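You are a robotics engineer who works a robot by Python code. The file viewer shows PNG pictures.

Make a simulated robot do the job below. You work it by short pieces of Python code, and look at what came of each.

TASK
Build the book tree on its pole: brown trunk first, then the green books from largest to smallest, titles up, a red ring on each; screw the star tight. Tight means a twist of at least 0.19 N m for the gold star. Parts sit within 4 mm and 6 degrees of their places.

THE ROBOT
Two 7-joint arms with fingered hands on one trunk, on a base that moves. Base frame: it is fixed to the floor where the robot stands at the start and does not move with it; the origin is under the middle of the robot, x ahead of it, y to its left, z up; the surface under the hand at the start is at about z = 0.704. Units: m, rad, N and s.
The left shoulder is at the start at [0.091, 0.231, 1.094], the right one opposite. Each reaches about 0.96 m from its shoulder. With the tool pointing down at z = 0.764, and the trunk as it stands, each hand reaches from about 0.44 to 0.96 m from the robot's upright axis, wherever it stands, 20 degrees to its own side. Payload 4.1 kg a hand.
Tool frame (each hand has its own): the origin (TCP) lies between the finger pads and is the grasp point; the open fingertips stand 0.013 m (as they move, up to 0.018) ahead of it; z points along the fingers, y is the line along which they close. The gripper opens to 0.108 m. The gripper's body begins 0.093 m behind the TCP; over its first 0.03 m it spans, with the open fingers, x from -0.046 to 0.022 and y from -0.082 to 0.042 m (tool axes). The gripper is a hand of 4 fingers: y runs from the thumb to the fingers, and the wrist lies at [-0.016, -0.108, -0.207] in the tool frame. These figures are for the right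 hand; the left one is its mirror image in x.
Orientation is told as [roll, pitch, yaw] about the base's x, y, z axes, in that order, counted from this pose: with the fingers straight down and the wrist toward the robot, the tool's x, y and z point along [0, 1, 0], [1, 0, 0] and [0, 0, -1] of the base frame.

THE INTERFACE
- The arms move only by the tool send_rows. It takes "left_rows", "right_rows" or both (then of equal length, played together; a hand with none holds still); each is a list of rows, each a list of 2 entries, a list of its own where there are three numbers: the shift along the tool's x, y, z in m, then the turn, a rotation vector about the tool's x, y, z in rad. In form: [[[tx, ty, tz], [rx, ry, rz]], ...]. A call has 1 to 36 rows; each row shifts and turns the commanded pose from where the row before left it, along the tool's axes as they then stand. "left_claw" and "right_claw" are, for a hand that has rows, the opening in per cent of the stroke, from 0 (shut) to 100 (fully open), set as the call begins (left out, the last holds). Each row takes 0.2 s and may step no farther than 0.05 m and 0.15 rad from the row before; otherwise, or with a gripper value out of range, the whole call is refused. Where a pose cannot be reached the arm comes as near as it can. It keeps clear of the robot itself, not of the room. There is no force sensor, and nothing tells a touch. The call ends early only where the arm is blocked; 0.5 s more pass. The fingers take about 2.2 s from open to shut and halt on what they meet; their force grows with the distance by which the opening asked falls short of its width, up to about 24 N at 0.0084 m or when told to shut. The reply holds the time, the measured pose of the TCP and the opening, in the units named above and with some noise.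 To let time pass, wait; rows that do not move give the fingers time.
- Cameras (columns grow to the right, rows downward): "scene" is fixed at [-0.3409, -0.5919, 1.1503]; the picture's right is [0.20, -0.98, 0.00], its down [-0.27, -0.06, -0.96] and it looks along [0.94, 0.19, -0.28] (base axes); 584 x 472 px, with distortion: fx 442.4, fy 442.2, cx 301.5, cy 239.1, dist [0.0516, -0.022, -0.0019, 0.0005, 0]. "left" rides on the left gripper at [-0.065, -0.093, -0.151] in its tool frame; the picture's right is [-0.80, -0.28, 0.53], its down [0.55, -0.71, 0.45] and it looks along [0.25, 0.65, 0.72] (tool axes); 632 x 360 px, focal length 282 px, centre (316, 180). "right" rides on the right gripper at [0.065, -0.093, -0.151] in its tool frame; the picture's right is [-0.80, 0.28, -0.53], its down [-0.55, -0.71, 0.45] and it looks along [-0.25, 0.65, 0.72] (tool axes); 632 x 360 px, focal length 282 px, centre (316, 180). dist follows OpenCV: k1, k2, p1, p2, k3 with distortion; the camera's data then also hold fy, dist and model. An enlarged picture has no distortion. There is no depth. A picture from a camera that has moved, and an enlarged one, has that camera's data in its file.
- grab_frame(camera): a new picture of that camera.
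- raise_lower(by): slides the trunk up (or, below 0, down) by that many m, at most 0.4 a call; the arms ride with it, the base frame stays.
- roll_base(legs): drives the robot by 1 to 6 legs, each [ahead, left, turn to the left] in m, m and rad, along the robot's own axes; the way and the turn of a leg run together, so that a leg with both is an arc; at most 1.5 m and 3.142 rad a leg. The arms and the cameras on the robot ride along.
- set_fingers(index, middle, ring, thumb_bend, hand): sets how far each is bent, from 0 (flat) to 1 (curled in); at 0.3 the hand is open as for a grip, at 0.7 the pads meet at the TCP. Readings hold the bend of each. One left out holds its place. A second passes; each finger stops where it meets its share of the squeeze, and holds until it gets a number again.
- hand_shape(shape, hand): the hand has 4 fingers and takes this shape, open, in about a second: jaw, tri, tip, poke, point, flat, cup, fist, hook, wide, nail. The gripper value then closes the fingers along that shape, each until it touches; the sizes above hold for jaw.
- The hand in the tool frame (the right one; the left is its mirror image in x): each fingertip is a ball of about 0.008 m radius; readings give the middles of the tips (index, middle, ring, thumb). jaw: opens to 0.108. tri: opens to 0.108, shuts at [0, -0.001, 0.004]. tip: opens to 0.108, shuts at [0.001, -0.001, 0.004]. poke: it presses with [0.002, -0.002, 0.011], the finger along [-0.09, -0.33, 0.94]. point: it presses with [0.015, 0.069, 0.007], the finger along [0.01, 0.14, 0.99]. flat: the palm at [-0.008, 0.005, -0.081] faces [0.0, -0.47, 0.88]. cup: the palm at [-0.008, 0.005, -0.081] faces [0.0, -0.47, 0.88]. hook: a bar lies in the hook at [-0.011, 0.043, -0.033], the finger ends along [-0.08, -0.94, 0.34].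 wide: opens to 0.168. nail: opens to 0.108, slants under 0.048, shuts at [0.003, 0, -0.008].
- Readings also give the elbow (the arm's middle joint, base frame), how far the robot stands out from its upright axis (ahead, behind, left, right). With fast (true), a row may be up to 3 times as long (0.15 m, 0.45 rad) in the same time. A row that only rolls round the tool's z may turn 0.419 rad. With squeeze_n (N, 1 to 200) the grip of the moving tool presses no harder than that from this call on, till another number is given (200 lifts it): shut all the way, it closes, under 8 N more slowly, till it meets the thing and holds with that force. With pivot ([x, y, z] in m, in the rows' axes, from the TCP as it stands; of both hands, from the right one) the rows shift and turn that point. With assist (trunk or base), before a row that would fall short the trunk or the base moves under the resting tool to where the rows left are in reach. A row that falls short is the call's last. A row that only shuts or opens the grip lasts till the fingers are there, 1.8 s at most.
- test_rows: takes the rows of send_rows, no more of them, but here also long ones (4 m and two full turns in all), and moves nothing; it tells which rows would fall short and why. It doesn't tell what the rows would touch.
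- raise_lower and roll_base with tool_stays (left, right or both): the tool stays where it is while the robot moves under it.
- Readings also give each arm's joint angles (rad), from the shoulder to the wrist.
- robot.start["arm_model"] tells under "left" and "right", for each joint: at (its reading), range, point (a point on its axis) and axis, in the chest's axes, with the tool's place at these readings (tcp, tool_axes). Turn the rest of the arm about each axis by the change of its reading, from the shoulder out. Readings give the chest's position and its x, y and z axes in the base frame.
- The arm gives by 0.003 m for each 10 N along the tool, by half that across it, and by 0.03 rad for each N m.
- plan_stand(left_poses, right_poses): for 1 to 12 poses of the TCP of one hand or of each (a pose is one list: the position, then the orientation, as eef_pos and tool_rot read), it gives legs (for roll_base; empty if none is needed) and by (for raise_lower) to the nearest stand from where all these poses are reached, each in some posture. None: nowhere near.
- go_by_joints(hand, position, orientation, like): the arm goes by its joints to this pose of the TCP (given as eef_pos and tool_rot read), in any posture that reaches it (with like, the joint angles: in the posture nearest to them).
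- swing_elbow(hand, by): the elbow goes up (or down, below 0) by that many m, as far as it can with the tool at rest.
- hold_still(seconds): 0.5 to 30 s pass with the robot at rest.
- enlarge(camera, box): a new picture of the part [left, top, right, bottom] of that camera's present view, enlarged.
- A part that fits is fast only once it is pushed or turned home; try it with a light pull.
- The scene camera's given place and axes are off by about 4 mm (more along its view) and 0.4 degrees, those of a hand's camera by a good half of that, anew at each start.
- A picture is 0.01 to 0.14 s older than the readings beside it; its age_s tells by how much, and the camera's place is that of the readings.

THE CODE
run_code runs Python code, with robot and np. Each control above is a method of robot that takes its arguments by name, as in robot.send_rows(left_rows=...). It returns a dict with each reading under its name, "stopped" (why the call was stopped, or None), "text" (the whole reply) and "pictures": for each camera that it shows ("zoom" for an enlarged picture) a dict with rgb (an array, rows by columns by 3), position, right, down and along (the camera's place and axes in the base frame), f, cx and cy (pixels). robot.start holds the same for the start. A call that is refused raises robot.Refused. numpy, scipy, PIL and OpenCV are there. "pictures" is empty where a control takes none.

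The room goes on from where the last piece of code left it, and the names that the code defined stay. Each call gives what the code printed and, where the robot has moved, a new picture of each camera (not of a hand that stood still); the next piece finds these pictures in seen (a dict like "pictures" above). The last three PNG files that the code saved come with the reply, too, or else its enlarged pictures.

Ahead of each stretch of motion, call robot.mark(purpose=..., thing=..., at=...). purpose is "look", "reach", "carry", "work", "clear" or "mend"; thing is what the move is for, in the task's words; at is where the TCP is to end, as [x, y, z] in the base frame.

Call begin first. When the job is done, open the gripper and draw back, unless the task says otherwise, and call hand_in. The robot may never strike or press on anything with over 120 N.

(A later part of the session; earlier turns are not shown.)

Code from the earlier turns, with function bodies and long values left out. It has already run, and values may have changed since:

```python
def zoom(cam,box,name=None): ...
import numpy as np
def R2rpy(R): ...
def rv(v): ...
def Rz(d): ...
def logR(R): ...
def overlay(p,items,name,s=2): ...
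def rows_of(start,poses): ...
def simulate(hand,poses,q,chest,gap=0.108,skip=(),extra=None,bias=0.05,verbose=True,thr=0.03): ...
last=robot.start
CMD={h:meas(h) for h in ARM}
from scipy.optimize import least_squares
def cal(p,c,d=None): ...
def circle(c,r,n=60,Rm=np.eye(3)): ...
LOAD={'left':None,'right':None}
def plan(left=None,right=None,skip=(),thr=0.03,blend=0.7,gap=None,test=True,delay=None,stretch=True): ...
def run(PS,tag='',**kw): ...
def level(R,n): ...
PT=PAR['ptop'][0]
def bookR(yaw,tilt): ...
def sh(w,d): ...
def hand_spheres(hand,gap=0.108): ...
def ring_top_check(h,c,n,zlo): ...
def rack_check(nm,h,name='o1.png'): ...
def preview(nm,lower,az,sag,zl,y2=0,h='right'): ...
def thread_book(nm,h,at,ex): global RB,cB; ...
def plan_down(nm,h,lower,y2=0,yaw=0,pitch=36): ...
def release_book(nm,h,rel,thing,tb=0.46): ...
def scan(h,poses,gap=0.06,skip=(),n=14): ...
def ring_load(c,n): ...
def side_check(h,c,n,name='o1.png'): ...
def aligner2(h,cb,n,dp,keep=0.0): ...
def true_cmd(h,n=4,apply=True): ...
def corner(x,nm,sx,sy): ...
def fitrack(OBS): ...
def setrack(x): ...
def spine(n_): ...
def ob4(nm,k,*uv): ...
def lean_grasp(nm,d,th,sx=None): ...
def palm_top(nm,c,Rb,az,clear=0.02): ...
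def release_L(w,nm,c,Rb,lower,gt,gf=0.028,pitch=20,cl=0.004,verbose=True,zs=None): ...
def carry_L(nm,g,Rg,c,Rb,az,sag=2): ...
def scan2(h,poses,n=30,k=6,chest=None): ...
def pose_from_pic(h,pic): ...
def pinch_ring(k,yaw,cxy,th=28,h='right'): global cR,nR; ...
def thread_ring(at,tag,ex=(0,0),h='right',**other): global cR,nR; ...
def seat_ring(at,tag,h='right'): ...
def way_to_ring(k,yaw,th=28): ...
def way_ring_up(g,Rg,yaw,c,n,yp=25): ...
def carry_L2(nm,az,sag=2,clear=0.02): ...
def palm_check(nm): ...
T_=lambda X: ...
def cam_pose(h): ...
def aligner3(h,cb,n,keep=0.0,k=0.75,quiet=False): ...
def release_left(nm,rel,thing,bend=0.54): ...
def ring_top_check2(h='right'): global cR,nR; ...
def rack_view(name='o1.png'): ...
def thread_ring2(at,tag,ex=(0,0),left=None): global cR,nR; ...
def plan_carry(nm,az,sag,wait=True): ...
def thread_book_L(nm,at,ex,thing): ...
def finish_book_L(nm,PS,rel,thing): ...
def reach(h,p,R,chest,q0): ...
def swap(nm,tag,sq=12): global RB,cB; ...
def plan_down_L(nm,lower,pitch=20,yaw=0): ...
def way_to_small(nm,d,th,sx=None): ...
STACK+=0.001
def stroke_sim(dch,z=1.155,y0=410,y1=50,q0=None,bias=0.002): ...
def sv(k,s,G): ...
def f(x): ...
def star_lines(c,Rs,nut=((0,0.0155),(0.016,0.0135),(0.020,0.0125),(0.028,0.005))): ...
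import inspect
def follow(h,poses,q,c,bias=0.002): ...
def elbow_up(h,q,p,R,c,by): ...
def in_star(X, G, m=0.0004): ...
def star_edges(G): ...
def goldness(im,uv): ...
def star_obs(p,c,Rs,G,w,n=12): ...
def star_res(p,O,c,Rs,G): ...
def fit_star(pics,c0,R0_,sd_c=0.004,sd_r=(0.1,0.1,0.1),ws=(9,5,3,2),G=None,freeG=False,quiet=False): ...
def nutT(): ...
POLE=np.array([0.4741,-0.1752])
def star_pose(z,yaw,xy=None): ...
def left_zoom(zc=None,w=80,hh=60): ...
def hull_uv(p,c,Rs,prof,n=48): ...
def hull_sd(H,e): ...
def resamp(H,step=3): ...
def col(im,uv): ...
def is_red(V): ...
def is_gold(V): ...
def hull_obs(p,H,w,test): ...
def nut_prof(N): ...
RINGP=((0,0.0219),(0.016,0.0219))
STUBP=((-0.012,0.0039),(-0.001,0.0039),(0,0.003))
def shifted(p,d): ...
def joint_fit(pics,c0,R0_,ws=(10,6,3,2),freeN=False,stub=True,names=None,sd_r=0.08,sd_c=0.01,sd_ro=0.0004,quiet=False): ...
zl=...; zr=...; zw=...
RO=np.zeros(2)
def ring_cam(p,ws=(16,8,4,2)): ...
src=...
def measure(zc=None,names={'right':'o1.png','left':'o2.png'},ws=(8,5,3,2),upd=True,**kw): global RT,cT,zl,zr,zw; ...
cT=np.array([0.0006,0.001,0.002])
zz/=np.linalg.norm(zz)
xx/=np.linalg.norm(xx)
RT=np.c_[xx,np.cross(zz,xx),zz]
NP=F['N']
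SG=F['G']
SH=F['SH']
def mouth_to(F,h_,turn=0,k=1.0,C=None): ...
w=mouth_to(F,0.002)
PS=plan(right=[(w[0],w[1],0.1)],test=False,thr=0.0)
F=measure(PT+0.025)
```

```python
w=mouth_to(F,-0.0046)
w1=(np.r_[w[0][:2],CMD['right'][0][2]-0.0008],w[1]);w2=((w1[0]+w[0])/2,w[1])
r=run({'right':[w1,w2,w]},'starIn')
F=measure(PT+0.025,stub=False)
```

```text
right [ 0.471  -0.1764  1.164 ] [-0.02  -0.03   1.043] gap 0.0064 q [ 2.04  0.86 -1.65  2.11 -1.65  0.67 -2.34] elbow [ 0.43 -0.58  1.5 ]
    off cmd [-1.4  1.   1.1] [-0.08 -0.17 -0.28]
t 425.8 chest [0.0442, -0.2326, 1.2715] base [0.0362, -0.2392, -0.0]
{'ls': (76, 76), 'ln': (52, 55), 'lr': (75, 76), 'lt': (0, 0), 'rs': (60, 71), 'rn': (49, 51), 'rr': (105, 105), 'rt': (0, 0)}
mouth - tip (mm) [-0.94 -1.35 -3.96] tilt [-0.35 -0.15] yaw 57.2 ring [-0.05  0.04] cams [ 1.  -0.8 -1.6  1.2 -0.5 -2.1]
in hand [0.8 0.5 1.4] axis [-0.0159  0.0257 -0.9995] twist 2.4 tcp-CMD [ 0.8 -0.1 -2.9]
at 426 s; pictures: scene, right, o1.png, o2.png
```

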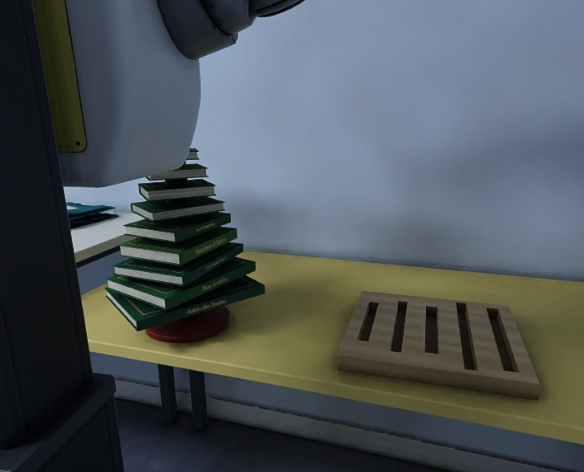

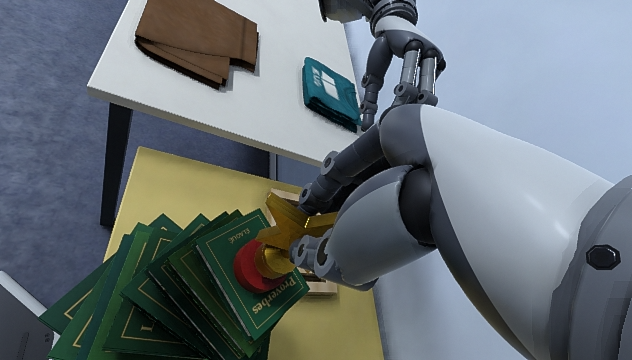

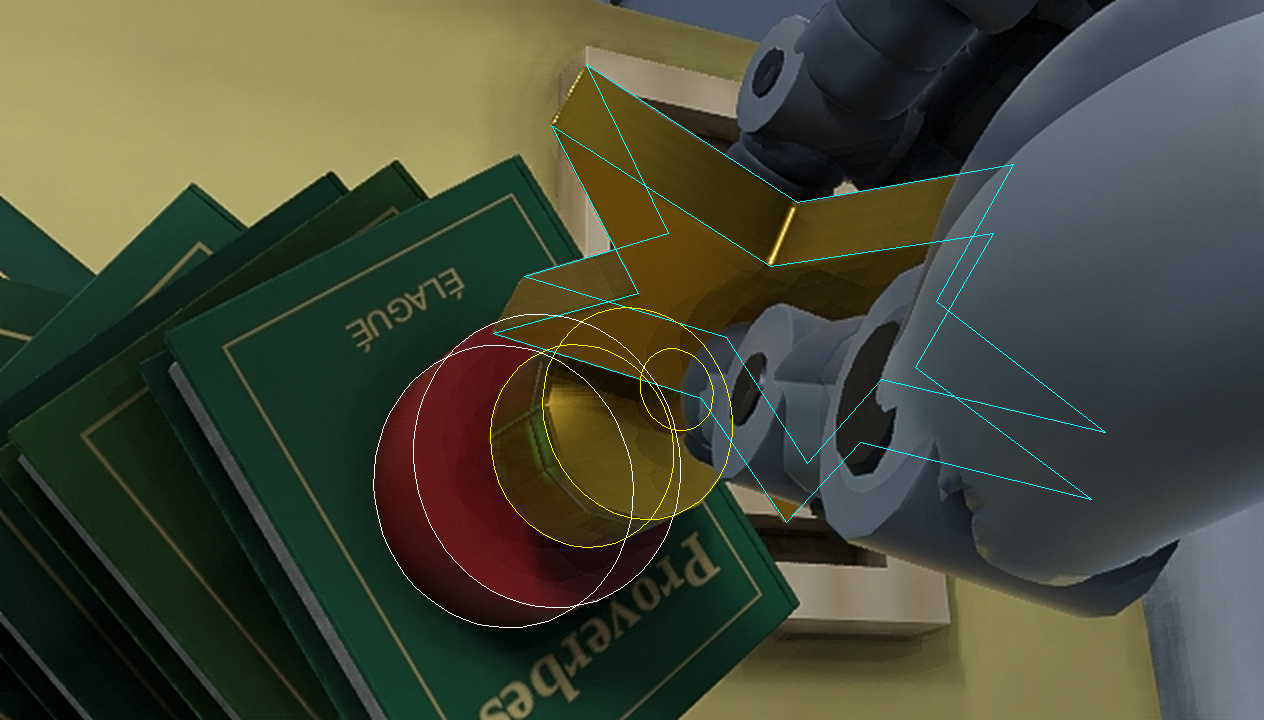

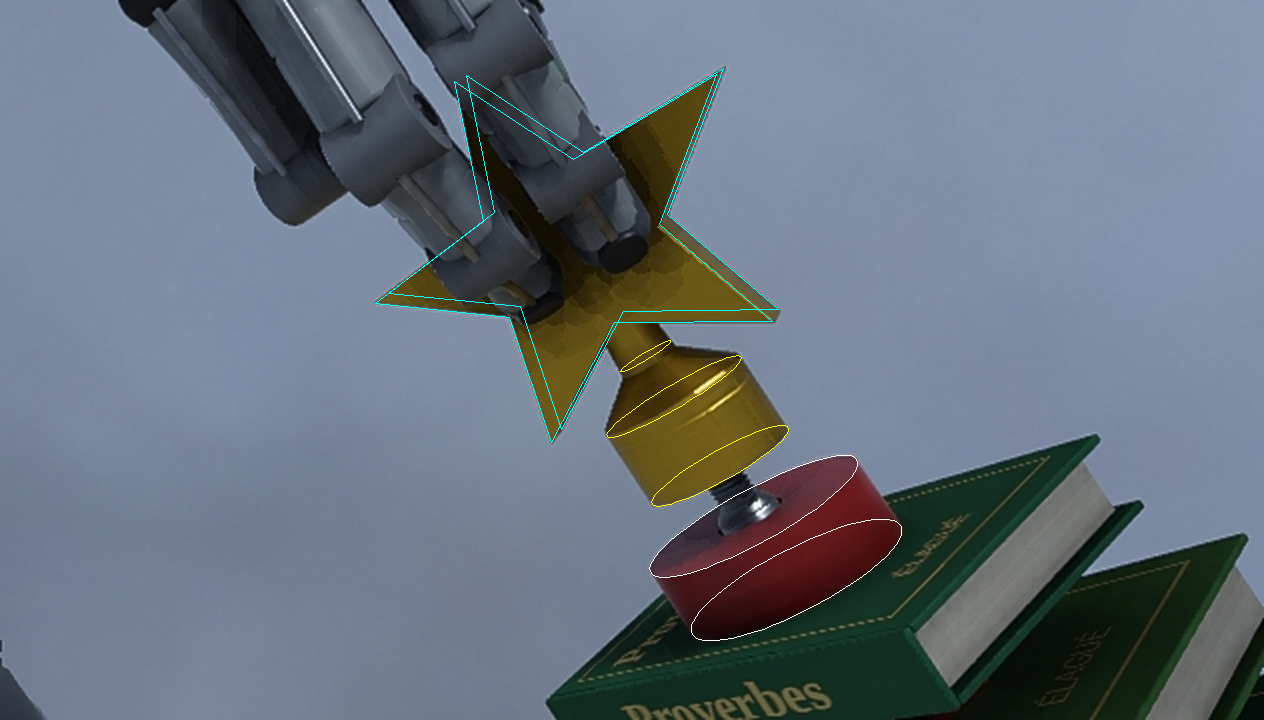

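```python
w=mouth_to(F,-0.008,k=0.75)
w1=(np.r_[w[0][:2],CMD['right'][0][2]-0.001],w[1]);w2=((w1[0]+w[0])/2,w[1])
r=run({'right':[w1,w2,w]},'starIn2')
F=measure(PT+0.022,stub=False)
```

```text
right [ 0.4729 -0.1753  1.1583] [-0.014 -0.024  1.042] gap 0.0061 q [ 2.03  0.85 -1.65  2.1  -1.64  0.67 -2.36] elbow [ 0.44 -0.59  1.49]
    off cmd [-0.5  1.  -0.5] [-0.1   0.03 -0.33]
t 426.9 chest [0.0437, -0.2325, 1.2716] base [0.0361, -0.2392, -0.0]
{'ls': (70, 70), 'ln': (45, 51), 'lr': (72, 72), 'lt': (0, 0), 'rs': (54, 63), 'rn': (48, 50), 'rr': (101, 101), 'rt': (0, 0)}
mouth - tip (mm) [-0.47 -0.79 -7.79] tilt [0.01 0.04] yaw 57.2 ring [-0.05  0.05] cams [ 1.  -0.7 -1.5  1.6 -0.8 -3.1]
in hand [0.9 0.3 1.1] axis [-0.0131  0.0237 -0.9996] twist 2.5 tcp-CMD [ 0.9 -0.4 -2.9]
at 427 s; pictures: scene, right, o1.png, o2.png
```

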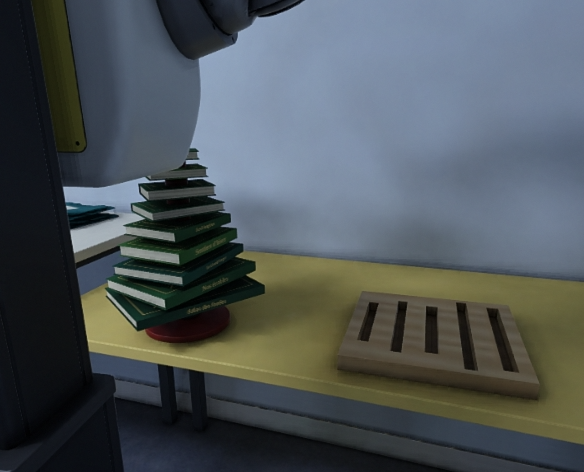

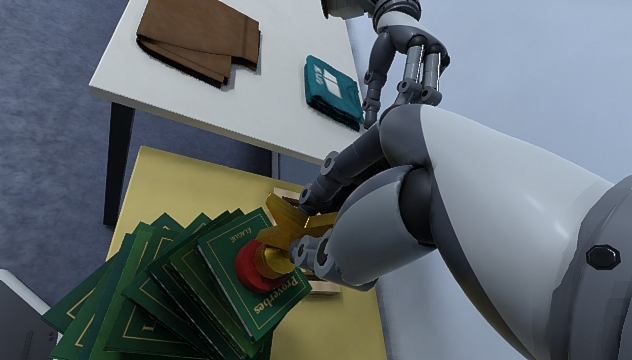

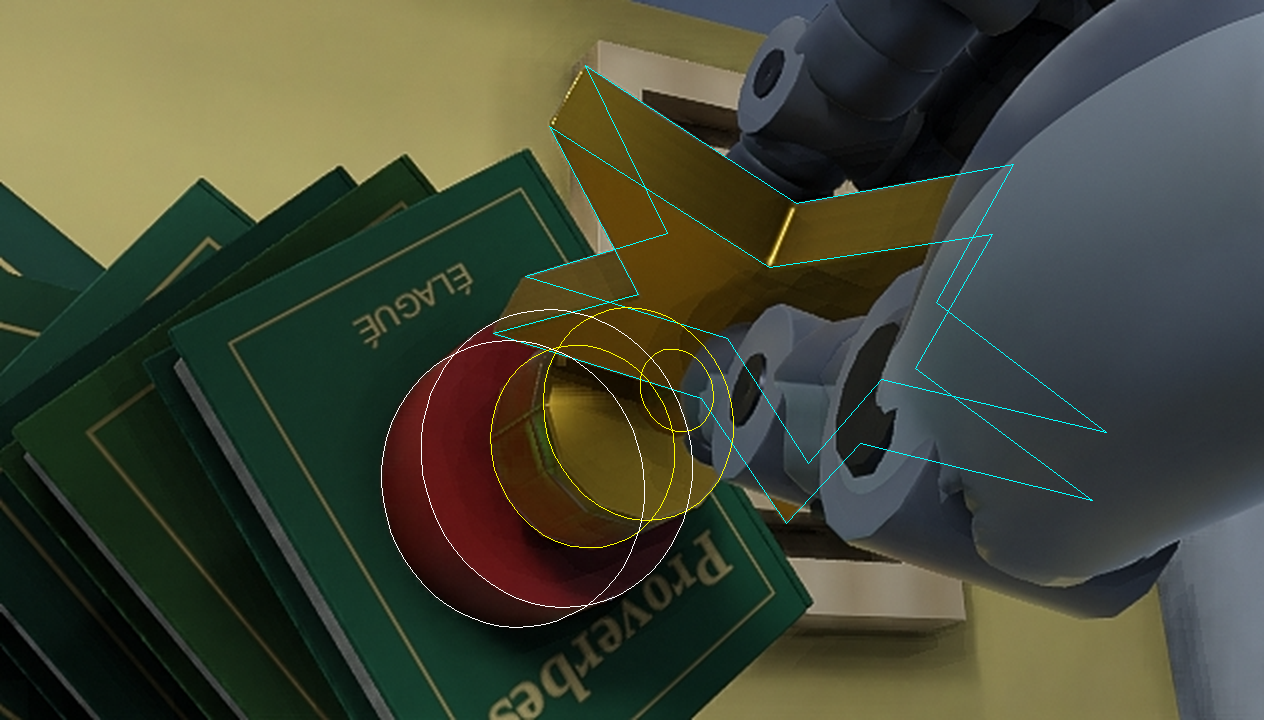

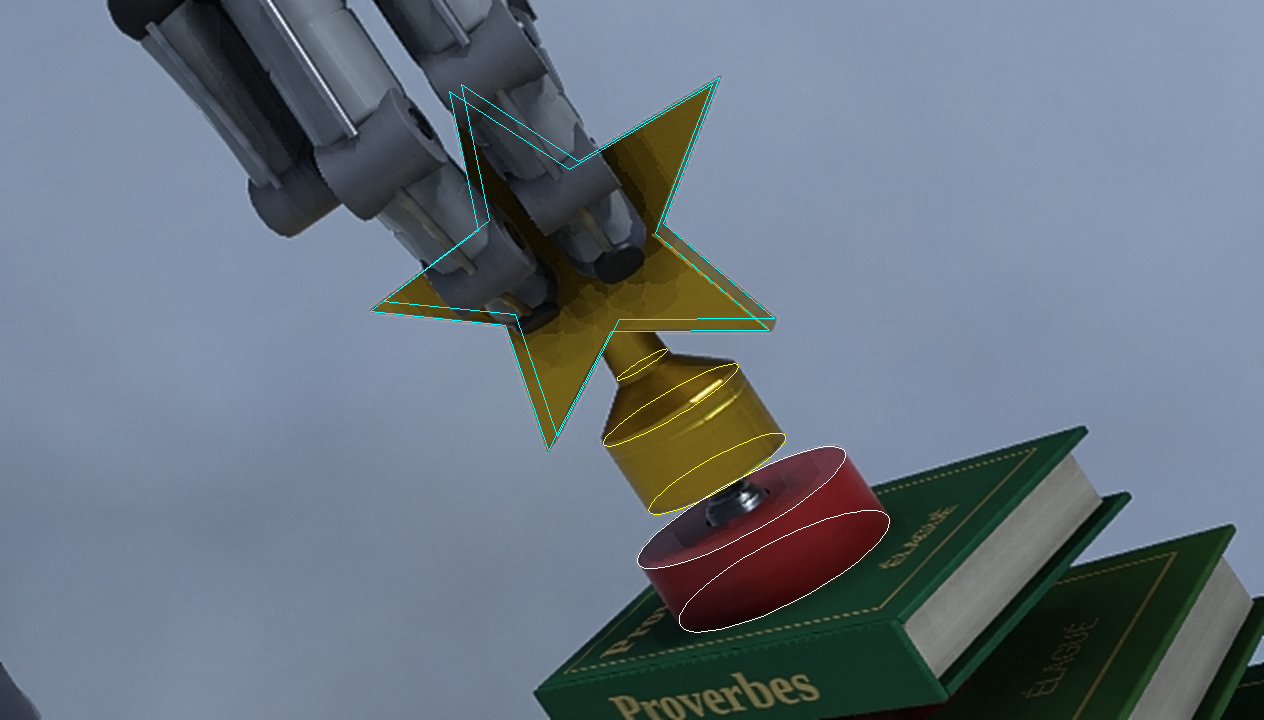

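```python
w=mouth_to(F,-0.0125,k=0.75)
w1=(np.r_[w[0][:2],CMD['right'][0][2]-0.0012],w[1]);w2=((w1[0]+w[0])/2,w[1])
r=run({'right':[w1,w2,w]},'starIn3')
F=measure(PT+0.02,stub=False)
```

```text
right [ 0.4734 -0.1753  1.1576] [-0.014 -0.024  1.041] gap 0.0063 q [ 2.03  0.84 -1.65  2.1  -1.65  0.67 -2.35] elbow [ 0.44 -0.59  1.5 ]
    off cmd [-0.3  0.4  3.5] [-0.12  0.04 -0.38]
t 427.9 chest [0.0411, -0.2341, 1.2722] base [0.0362, -0.2393, -0.0]
{'ls': (68, 68), 'ln': (46, 53), 'lr': (73, 73), 'lt': (0, 0), 'rs': (55, 60), 'rn': (29, 32), 'rr': (105, 105), 'rt': (0, 0)}
mouth - tip (mm) [-0.39 -0.86 -7.8 ] tilt [0.   0.05] yaw 57.2 ring [-0.03  0.05] cams [ 1.1 -0.7 -1.4  0.1 -1.7 -2.1]
in hand [ 0.6 -0.3  0.2] axis [-0.0119  0.0272 -0.9996] twist 2.4 tcp-CMD [ 0.6 -0.3  0.9]
at 428 s; pictures: scene, o1.png, o2.png
```

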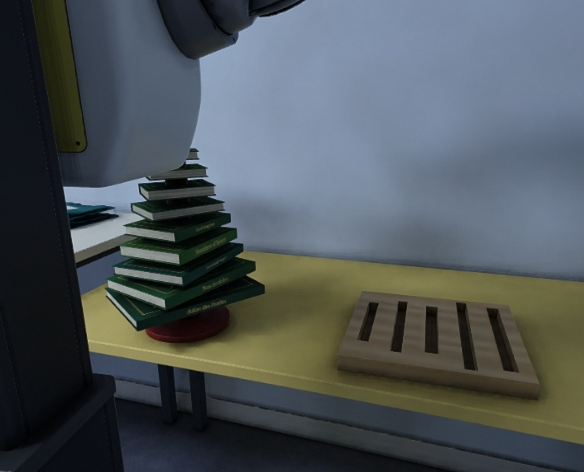

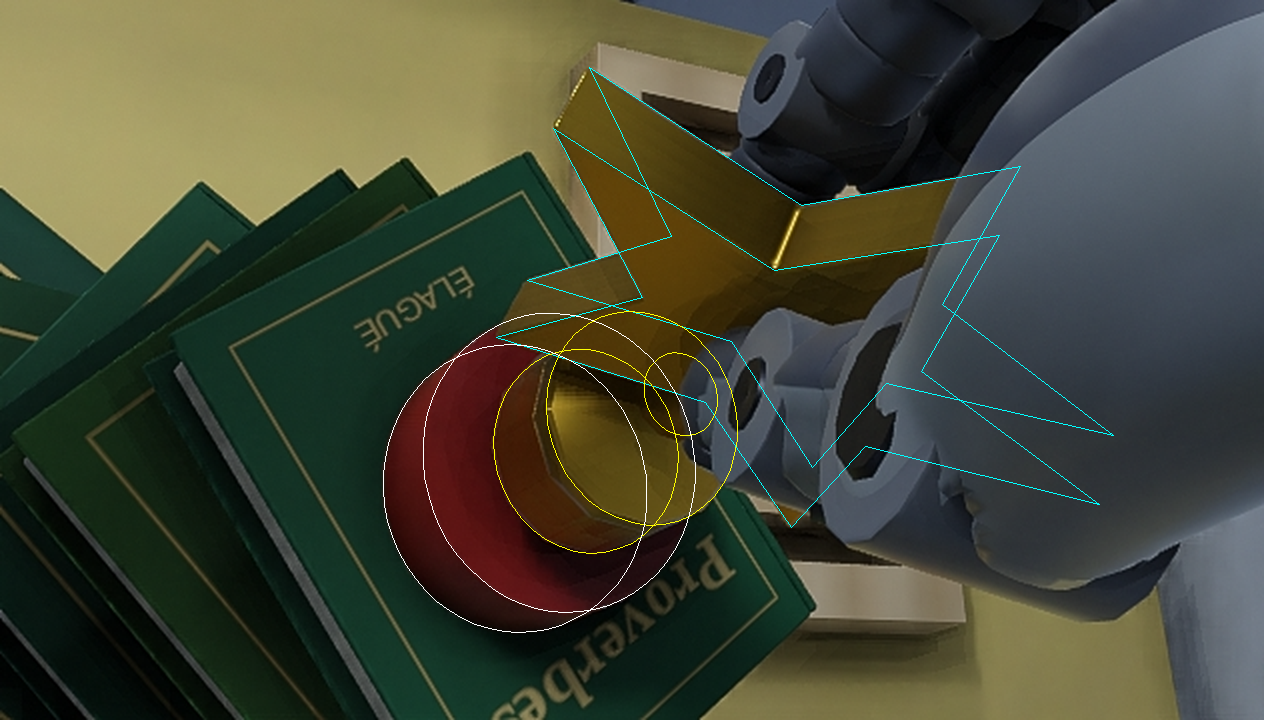

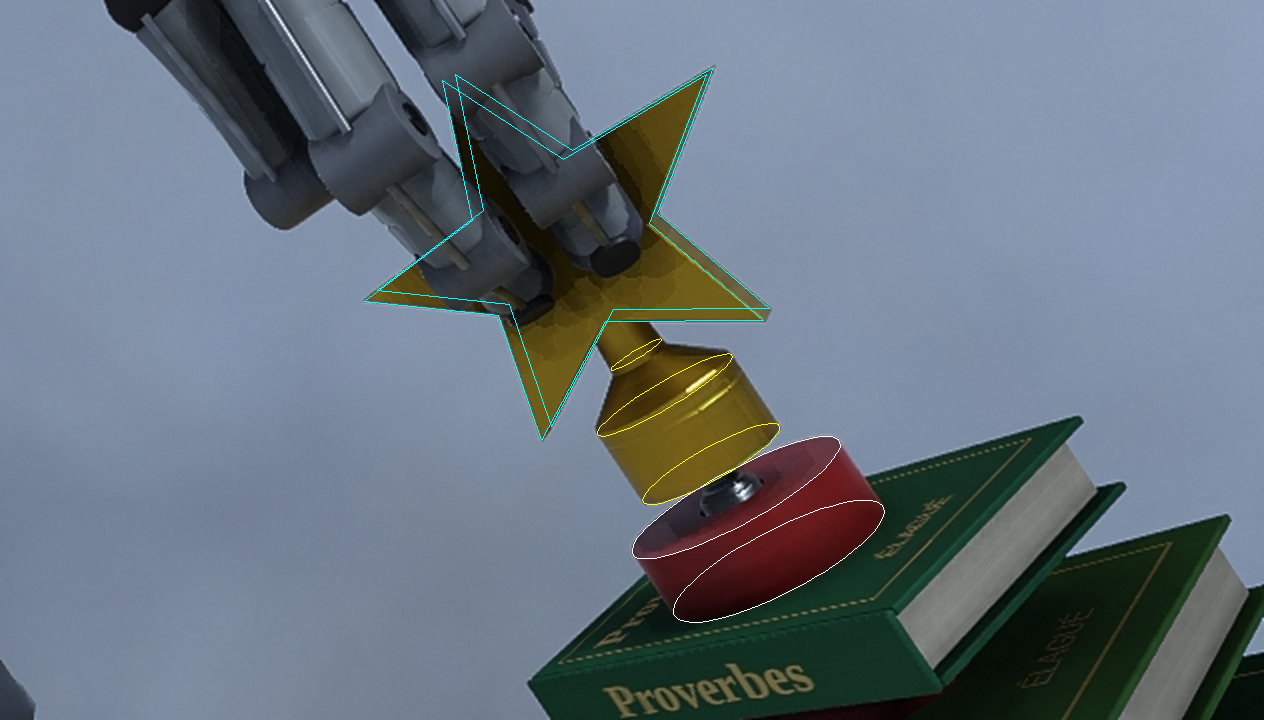

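```python
AX=F['nb'][:2].copy();OFF=np.array([0.0008,-0.0003,0])
def turn_poses(deg,dz=0,dxy=(0,0),step=0.145,C=None,dR=None):
    p0,R0_=C or CMD['right'];n=int(np.ceil(abs(np.radians(deg))/step))+1
    v=np.ones(n);v[0]=v[-1]=0.5;s=np.cumsum(v)/v.sum();a=np.r_[AX,0]-OFF
    return [(a+Rz(-deg*t)@(p0-a)+np.r_[dxy,dz]*t,(np.eye(3) if dR is None else rv(dR*t))@Rz(-deg*t)@R0_) for t in s]
def check(P,gap=None):
    ch=np.array(last['chest position']);q,sp=simulate('right',P,np.array(last['right_joint angles']),ch,gap=gap or last['right_finger_gap'],thr=0.03,bias=0.002)
    _,sl=simulate('left',[CMD['left']],np.array(last['left_joint angles']),ch,gap=0.031,verbose=False);B,rb=sl[0]
    print('arm-arm %.3f'%min((np.linalg.norm(A[:,None]-B[None],axis=2)-ra[:,None]-rb[None]).min() for A,ra in sp))
check(turn_poses(360))
P=turn_poses(90,dz=0.0)
robot.mark(purpose='work',thing='screw the gold star on',at=P[-1][0].tolist())
r=run({'right':P},'turn1')
F=measure(PT+0.02,stub=False);HIST=[(0,-7.8),(90,(F['nb'][2]-PT)*1000)]
```

```text
right 45 rows err 0.0000 margin 0.17 maxdq 0.24 end q [ 2.42  0.74 -2.34  2.34  0.24 -0.22  2.11] elbow [ 0.37 -0.52  1.59]
     []
arm-arm 0.101
right [ 0.4736 -0.1768  1.1582] [-0.013 -0.032 -0.522] gap 0.007 q [ 2.27  0.42 -1.7   1.91 -1.48  1.5  -0.78] elbow [ 0.42 -0.41  1.54]
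    off cmd [ 0.6 -0.2  4.1] [-0.14 -0.3   0.07]
t 430.9 chest [0.043, -0.231, 1.2734] base [0.0361, -0.2392, -0.0]
{'ls': (67, 78), 'ln': (38, 39), 'lr': (66, 66), 'lt': (0, 0), 'rs': (71, 71), 'rn': (22, 22), 'rr': (109, 109), 'rt': (0, 0)}
mouth - tip (mm) [-0.47 -0.51 -8.28] tilt [0.12 0.07] yaw -30.6 ring [-0.    0.04] cams [ 0.6 -2.2 -2.1 -0.3 -0.2 -2.2]
in hand [1.1 0.2 0.3] axis [-0.0106  0.0337 -0.9994] twist 0.6 tcp-CMD [0.  0.1 0.5]
at 431 s; pictures: scene, right, o1.png, o2.png
```

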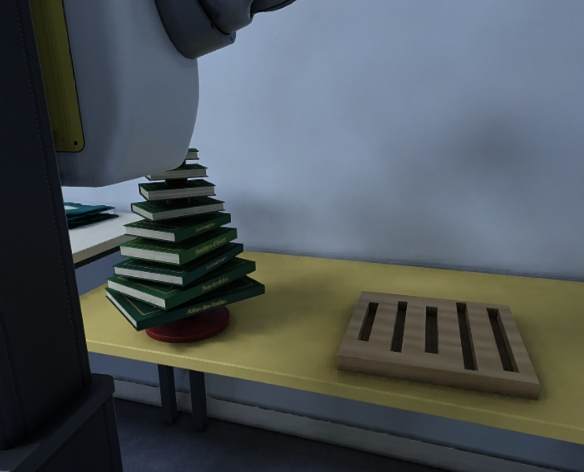

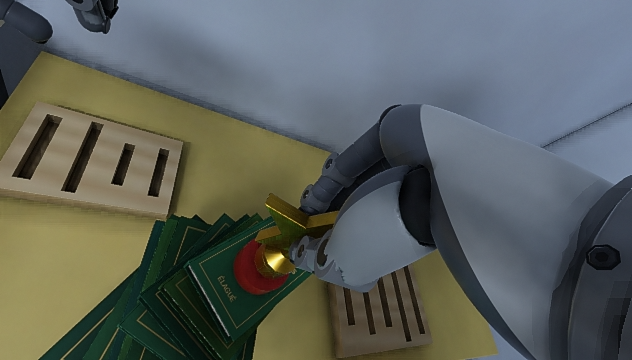

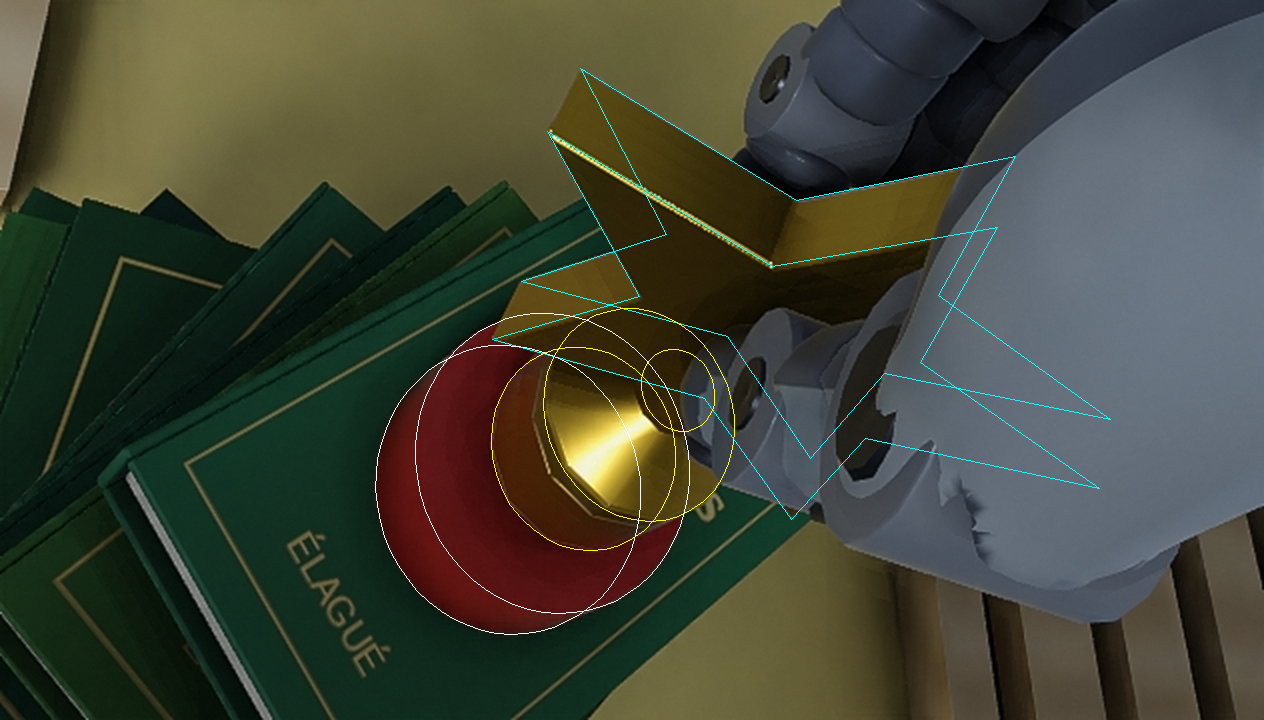

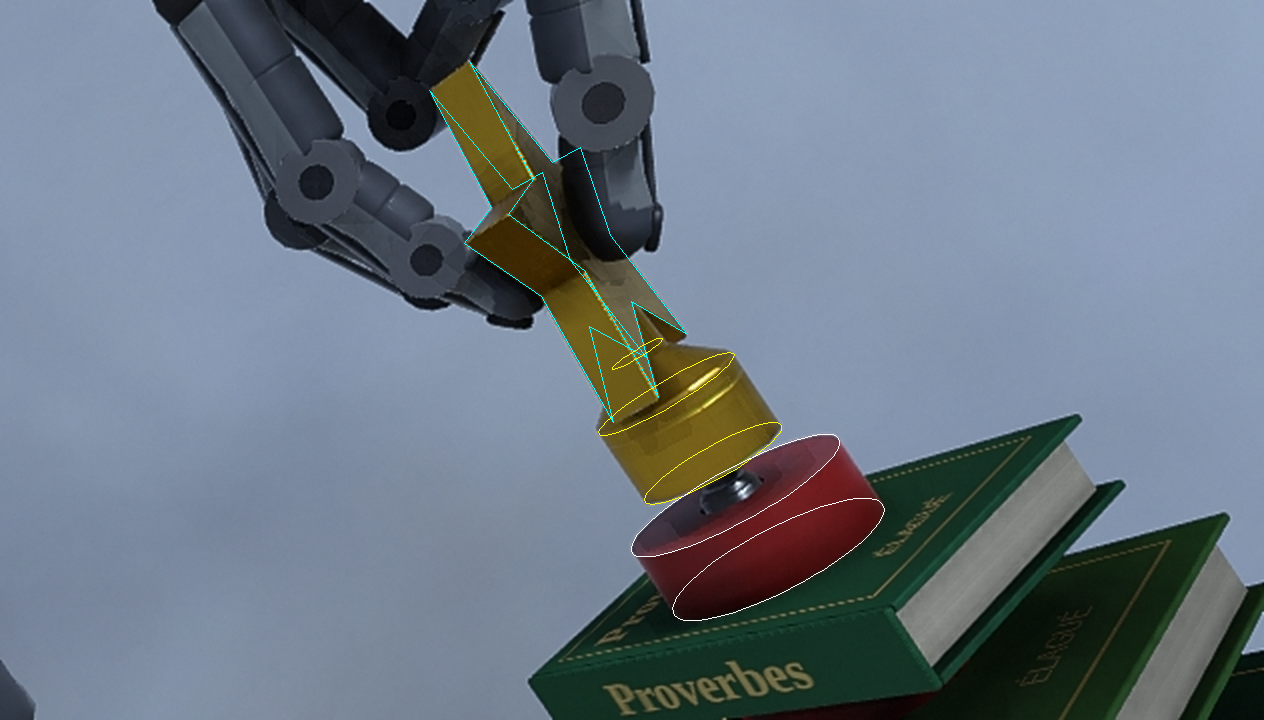

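```python
P=turn_poses(270,dz=-0.0006)
r=run({'right':P},'turn2')
F=measure(PT+0.02,stub=False);HIST.append((360,(F['nb'][2]-PT)*1000));print(HIST,last['right_fingertips'])
```

```text
right [ 0.4729 -0.1761  1.1561] [-0.016 -0.026  1.045] gap 0.0064 q [ 2.43  0.74 -2.33  2.37  0.29 -0.25  2.08] elbow [ 0.37 -0.52  1.59]
    off cmd [-0.8 -0.4  2.6] [-0.08 -0.12 -0.16]
t 438.1 chest [0.0426, -0.2329, 1.2707] base [0.0362, -0.2392, -0.0]
{'ls': (82, 82), 'ln': (50, 52), 'lr': (65, 66), 'lt': (0, 0), 'rs': (61, 65), 'rn': (26, 28), 'rr': (103, 103), 'rt': (0, 0)}
mouth - tip (mm) [-0.51 -0.71 -9.14] tilt [-0.04  0.07] yaw 61.5 ring [-0.04  0.04] cams [ 1.2 -0.7 -1.7  0.2 -0.5 -0.8]
in hand [ 1.2 -0.2 -0.6] axis [-0.0135  0.0276 -0.9995] twist -1.6 tcp-CMD [ 0.9 -0.5 -0.6]
[(0, -7.8), (90, np.float64(-8.282882609815134)), (360, np.float64(-9.140121588095962))] [[0.0092, 0.0103, 0.0042], [-0.009, 0.0101, 0.0042], [-0.0267, -0.0044, -0.0715], [0.0008, -0.0107, 0.0028]]
at 438 s; pictures: scene, right, o1.png, o2.png
```

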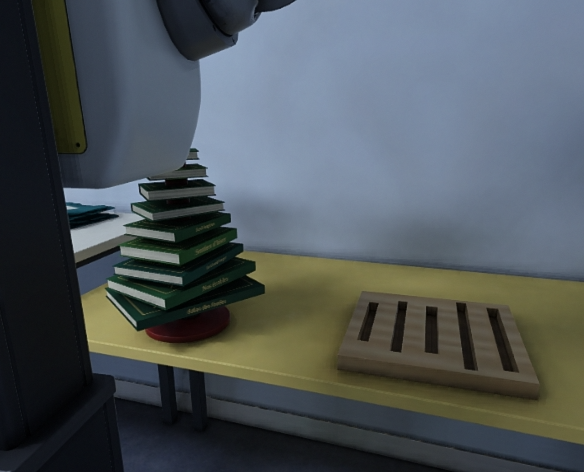

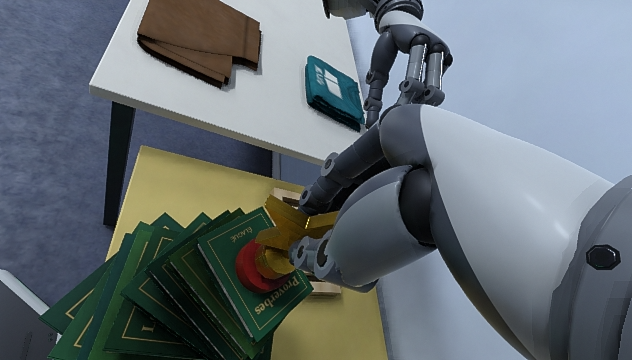

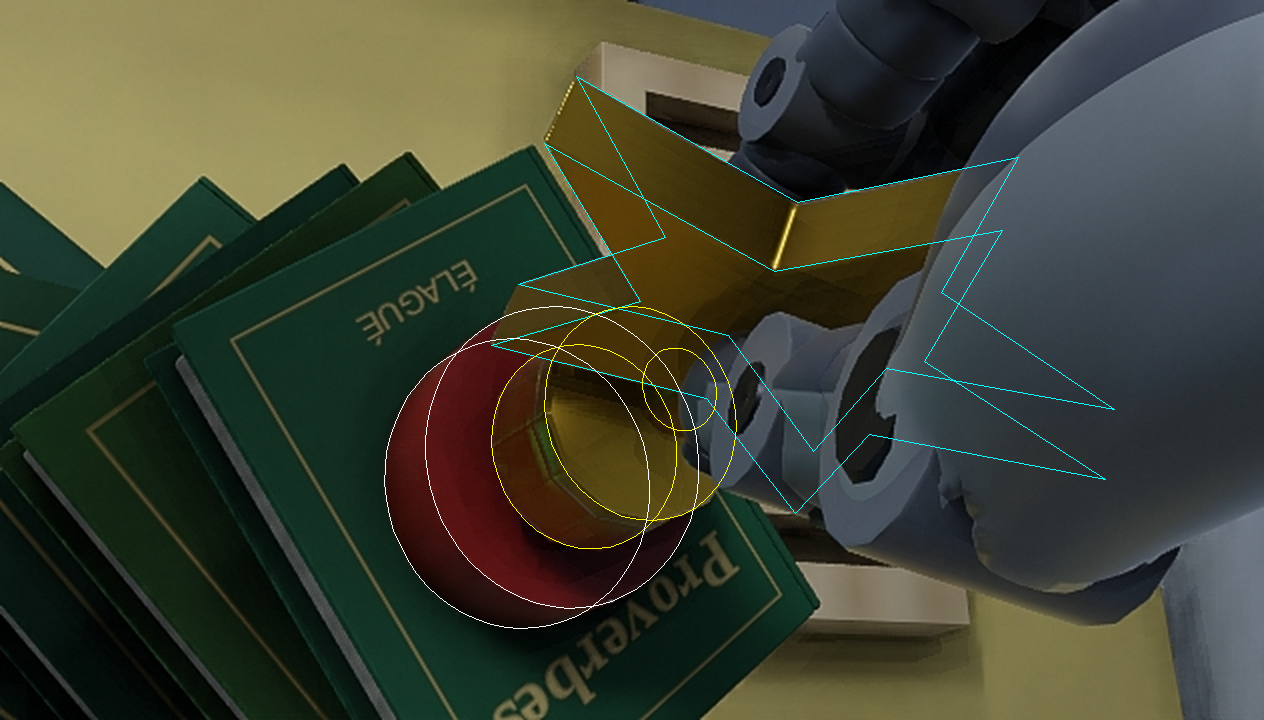

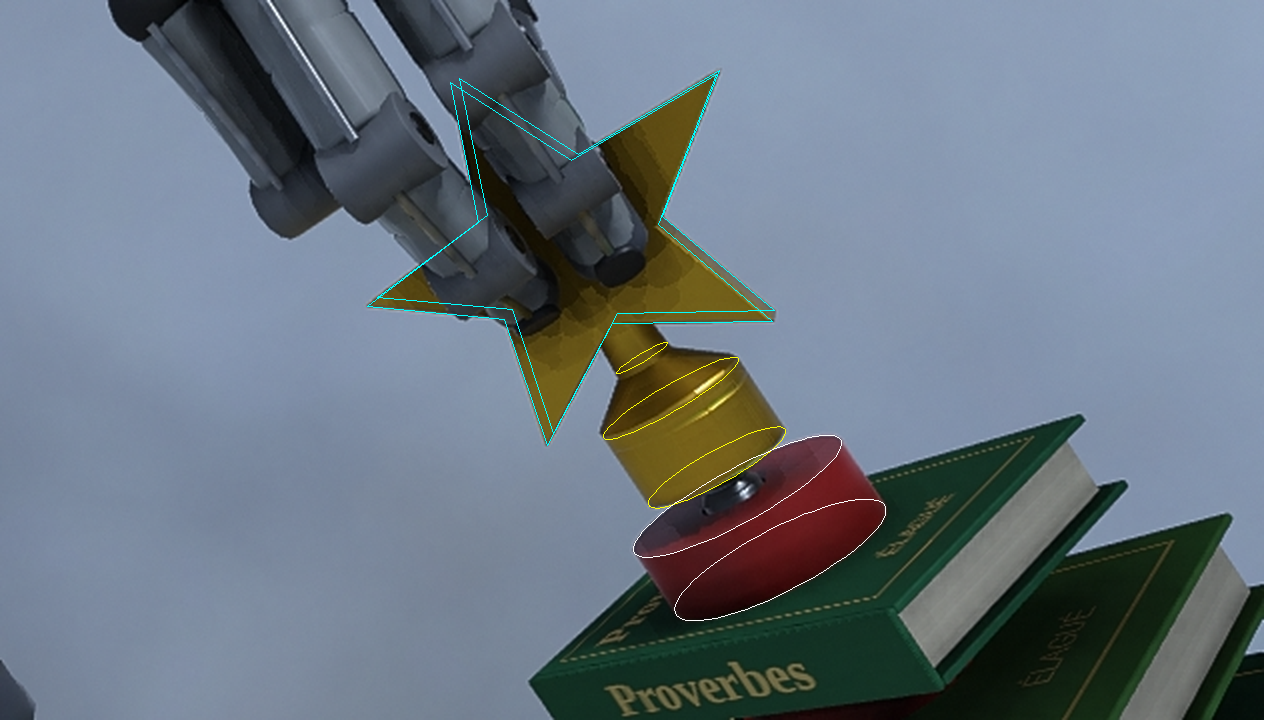

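```python
FREE=np.array([0.0009,-0.0004,-0.0029]);AX=np.array([POLE[0]-0.0005,POLE[1]-0.0007]);YAW=-300.0
def syaw(F): return np.degrees(np.arctan2(F['R'][1,0],F['R'][0,0]))
def roll_back(F,deg=360):
    p0,R0_=CMD['right'];v=np.array([0.3,0.6,0.85]+[1]*14+[0.85,0.6,0.3]);v=v[:3].tolist()+[1]*int(np.ceil(np.radians(deg)/0.38-3.5))+v[-3:].tolist();a=np.cumsum(v)/np.sum(v)*np.radians(deg)
    P=[(p0,R0_)]+[(p0,R0_@rv(np.array([0,0,-t]))) for t in a]
    Rg=bookR(syaw(F),0);Rg=min([Rg,Rg@rv(np.array([0,0,np.pi]))],key=lambda R:np.linalg.norm(logR(R.T@P[-1][1])))
    pg=np.r_[AX,F['c'][2]]-Rg@np.array([0.0005,-0.0003,0.002])-FREE
    n=int(np.ceil(np.linalg.norm(logR(P[-1][1].T@Rg))/0.12));pl,Rl=P[-1]
    return P+[(pl+(pg-pl)*t,Rl@rv(logR(Rl.T@Rg)*t)) for t in np.arange(1,n+1)/n]
P=roll_back(F);LOAD['right']=None;check(P,0.108)
rows=rows_of(CMD['right'],P);print(len(rows),np.round(rows[0],5).tolist(),np.round(rows[5],5).tolist(),np.round(rows[-1],4).tolist())
t=robot.test_rows(right_rows=rows)['text'];print('\n'.join(l for l in t.split('\n') if 'fingertips' not in l))
# clearance of the open hand round the star's swept disc
C,rr=hand_spheres('right',0.108);Xs=np.array([sv(k,s_,SG)*f+sv(k+1,s_,SG)*(1-f) for k in range(10) for s_ in(-1,1) for f in np.linspace(0,1,6)])
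print(min((np.linalg.norm(C[:,None]-(cT+Xs@(RT@Rz(a)).T)[None],axis=2)-rr[:,None]).min() for a in range(0,180,5)))
```

```text
right 22 rows err 0.0000 margin 0.16 maxdq 0.36 end q [ 2.    0.86 -1.65  2.07 -1.54  0.67 -2.5 ] elbow [ 0.44 -0.59  1.48]
     []
arm-arm 0.104
22 [[0.0, 0.0, 0.0], [0.0, 0.0, 0.0]] [[0.0, 0.0, 0.0], [-0.0, 0.0, -0.35904]] [[0.0004, 0.0001, -0.0048], [0.026, 0.0138, -0.0256]]
every row is in reach
0.010887332099030499
at 438 s; pictures: scene
```

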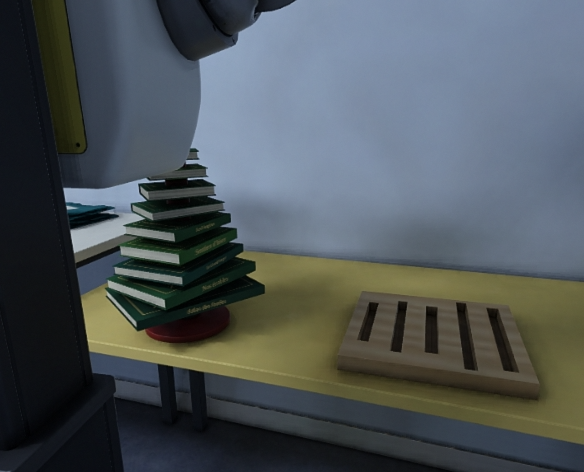

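```python
def roll_back(F,deg=360,dz=0.002):
    p0,R0_=CMD['right'];Rl=level(R0_,np.array([0,0,-1.0]));y0=np.degrees(np.arctan2(Rl[1,1],Rl[0,1]))
    tot=deg+((syaw(F)-(y0+deg))+90)%180-90
    pg=np.r_[AX,F['c'][2]+dz]-FREE
    v=[0.3,0.6,0.85]+[1]*int(np.ceil(np.radians(tot)/0.36-3.5))+[0.85,0.6,0.3];a=np.cumsum(v)/np.sum(v)*np.radians(tot)
    return [(p0,R0_),(pg,Rl)]+[(pg,Rl@rv(np.array([0,0,-t]))) for t in a]
P=roll_back(F);print(len(P),R2rpy(P[-1][1]))
robot.mark(purpose='work',thing='screw the gold star on (roll back for the next turn)',at=P[-1][0].tolist())
r=run({'right':P},'back1',right_claw=100)
def reinit(F):
    global cT,RT
    p,R=CMD['right'];cT=R.T@(F['c']-p-FREE);RT=R.T@F['R']
    if RT[1,0]<0: RT=RT@Rz(180)
reinit(F);F=measure(PT+0.02,stub=False,ws=(12,8,5,3,2))
```

```text
23 [0.     0.     1.0731]
right [ 0.4737 -0.1747  1.1593] [-0.006  0.001  1.07 ] gap 0.1073 q [ 1.99  0.84 -1.62  2.07 -1.58  0.7  -2.45] elbow [ 0.44 -0.59  1.48]
    off cmd [1.  0.8 1. ] [-0.21 -0.27 -0.18]
t 445.4 chest [0.044, -0.2327, 1.2724] base [0.0362, -0.2392, -0.0]
{'ls': (59, 59), 'ln': (53, 57), 'lr': (69, 70), 'lt': (0, 0), 'rs': (82, 85), 'rn': (23, 26), 'rr': (102, 102), 'rt': (0, 0)}
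mouth - tip (mm) [-0.32 -0.75 -9.03] tilt [-0.   -0.16] yaw 60.6 ring [-0.05  0.05] cams [ 1.8 -0.7 -1.6  2.3 -2.  -2.4]
in hand [ 2.5 -1.   2.3] axis [-0.0041 -0.0048 -1.    ] twist 0.6 tcp-CMD [ 3.8 -0.9 -2.5]
at 445 s; pictures: scene, right, o1.png, o2.png
```

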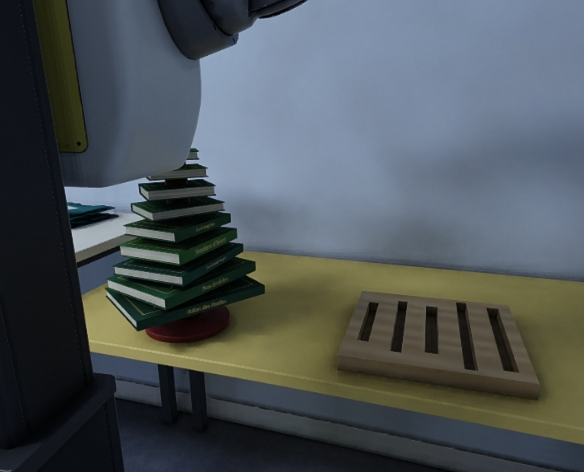

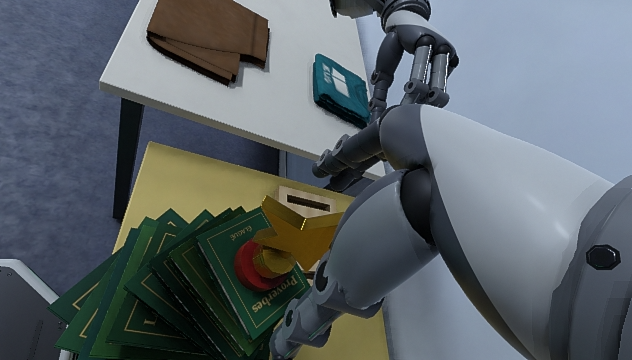

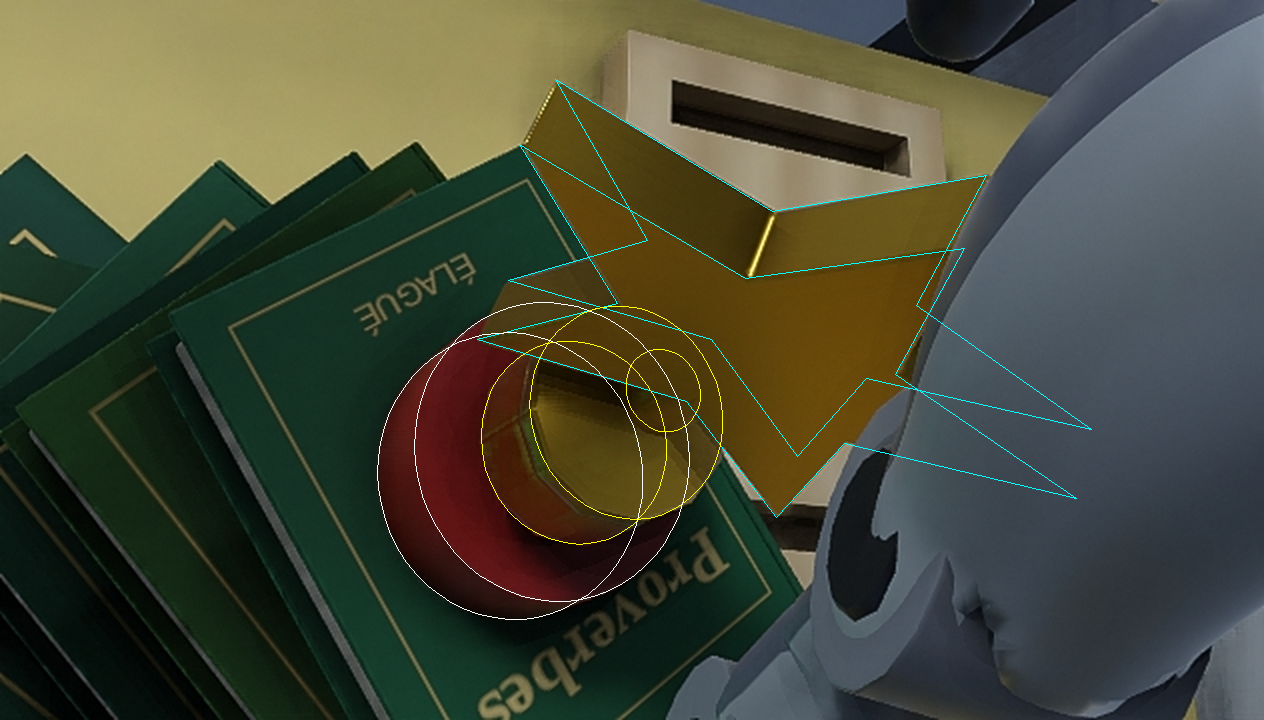

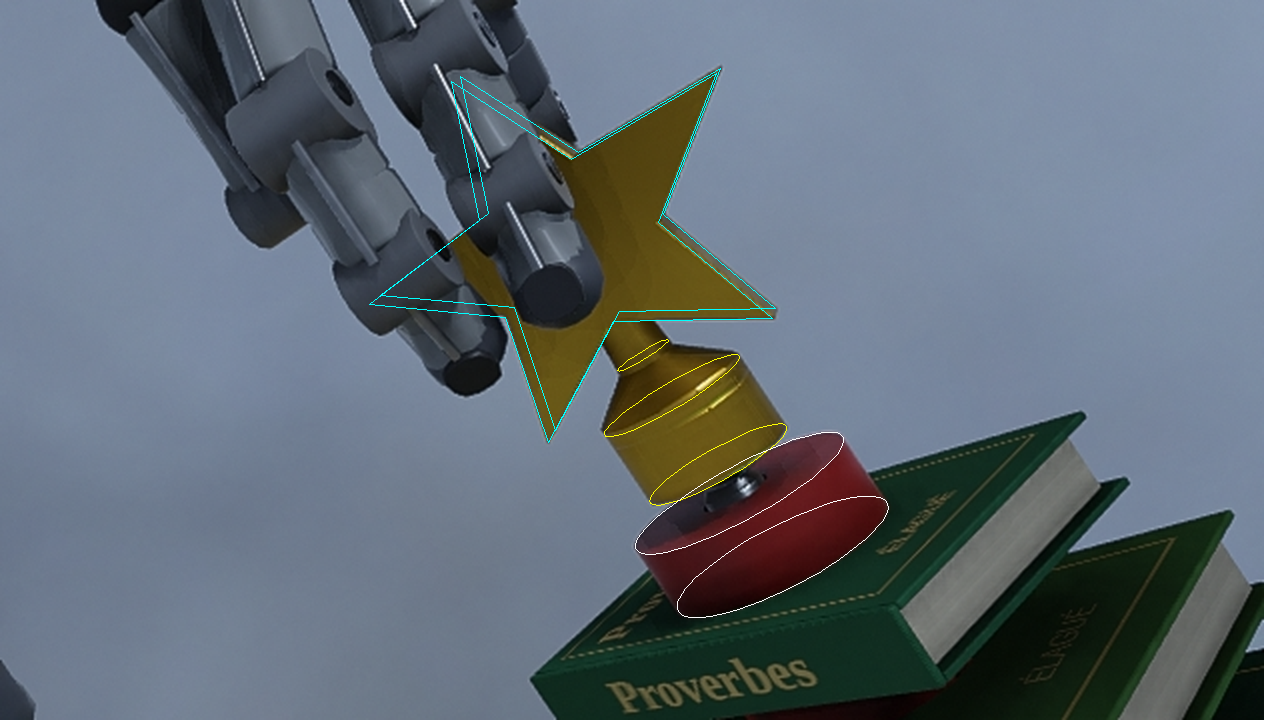

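```python
import io,contextlib
def qmeasure(**kw):
    with contextlib.redirect_stdout(io.StringIO()): F=measure(PT+0.02,stub=False,**kw)
    F['tw']=np.degrees(np.arctan2(-F['RT'][0,0],F['RT'][1,0]));F['h']=(F['nb'][2]-PT)*1000
    print('t %.0f h %.2f yaw %.1f twist %.1f'%(last['time_s'],F['h'],syaw(F),F['tw']),'off',np.round((F['nb'][:2]-AX)*1000,1),'tilt',np.round(np.degrees(F['R'][:2,2]),1),'cT',np.round(F['cT']*1000,1),'tcp-CMD',np.round((F['tcp']-CMD['right'][0])*1000,1),'gap',last['right_finger_gap'],'tips y',[round(t[1]*1000,1) for t in last['right_fingertips']])
    return F
def qrun(P,tag,**kw):
    with contextlib.redirect_stdout(io.StringIO()): r=run({'right':P},tag,**kw)
    if r['stopped'] or 'short' in r['text']: print(r['text'])
    return r
def grip_star(F,sq=14):
    p,R=CMD['right'];d=(R@(F['cT']-[0.0003,-0.0003,0]))*[0.6,0.6,0]
    return qrun([(p+d,R)]+[(p+d,R)]*9,'gripStar',right_claw=0,squeeze_n=sq)
def screw(total,seg=60,lim=8):
    global F,TURNED,OFF
    done=0;tw0=min(F['tw'],0)
    while done<total-1:
        p,R=CMD['right'];ax=(p+R@np.r_[F['cT'][:2]*0+[0.0005,-0.0003],0])[:2]   # turn about the grip's own middle
        OFF=np.r_[AX-ax,0];nom=AX-FREE[:2]-ax
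        r=qrun(turn_poses(seg,dz=-0.00125*seg/360,dxy=nom*0.4),'screw');done+=seg;TURNED+=seg
        F=qmeasure(ws=(12,8,4,2));HIST.append((TURNED,F['h']))
        if r['stopped'] or 'short' in r['text'] or F['tw']<tw0-lim or F['tw']>10: print('HALT after',done);return done
    return done
TURNED=360
robot.mark(purpose='work',thing='screw the gold star on',at=CMD['right'][0].tolist())
grip_star(F);F=qmeasure()
done=screw(360)
```

```text
t 448 h -9.11 yaw 60.9 twist 0.3 off [-0.2 -0.2] tilt [0.1 0.2] cT [ 0.3 -0.5  2.4] tcp-CMD [ 2.6 -0.4 -2.5] gap 0.0634 tips y [57.1, 25.7, -8.2, -31.7]
t 452 h -9.38 yaw -6.1 twist 7.4 off [-0.1  0.1] tilt [0.1 0.1] cT [0.2 1.5 1.7] tcp-CMD [ 0.2 -0.1 -3.2] gap 0.0351 tips y [45.5, 10.8, -4.0, -8.6]
t 456 h -9.53 yaw -69.3 twist 10.8 off [0.2 0.6] tilt [-0.1 -0.2] cT [0.5 2.  2.2] tcp-CMD [ 0.5  1.8 -2.7] gap 0.0351 tips y [45.5, 11.6, -4.0, -8.6]
HALT after 120
at 455 s; pictures: scene, right, o1.png, o2.png
```

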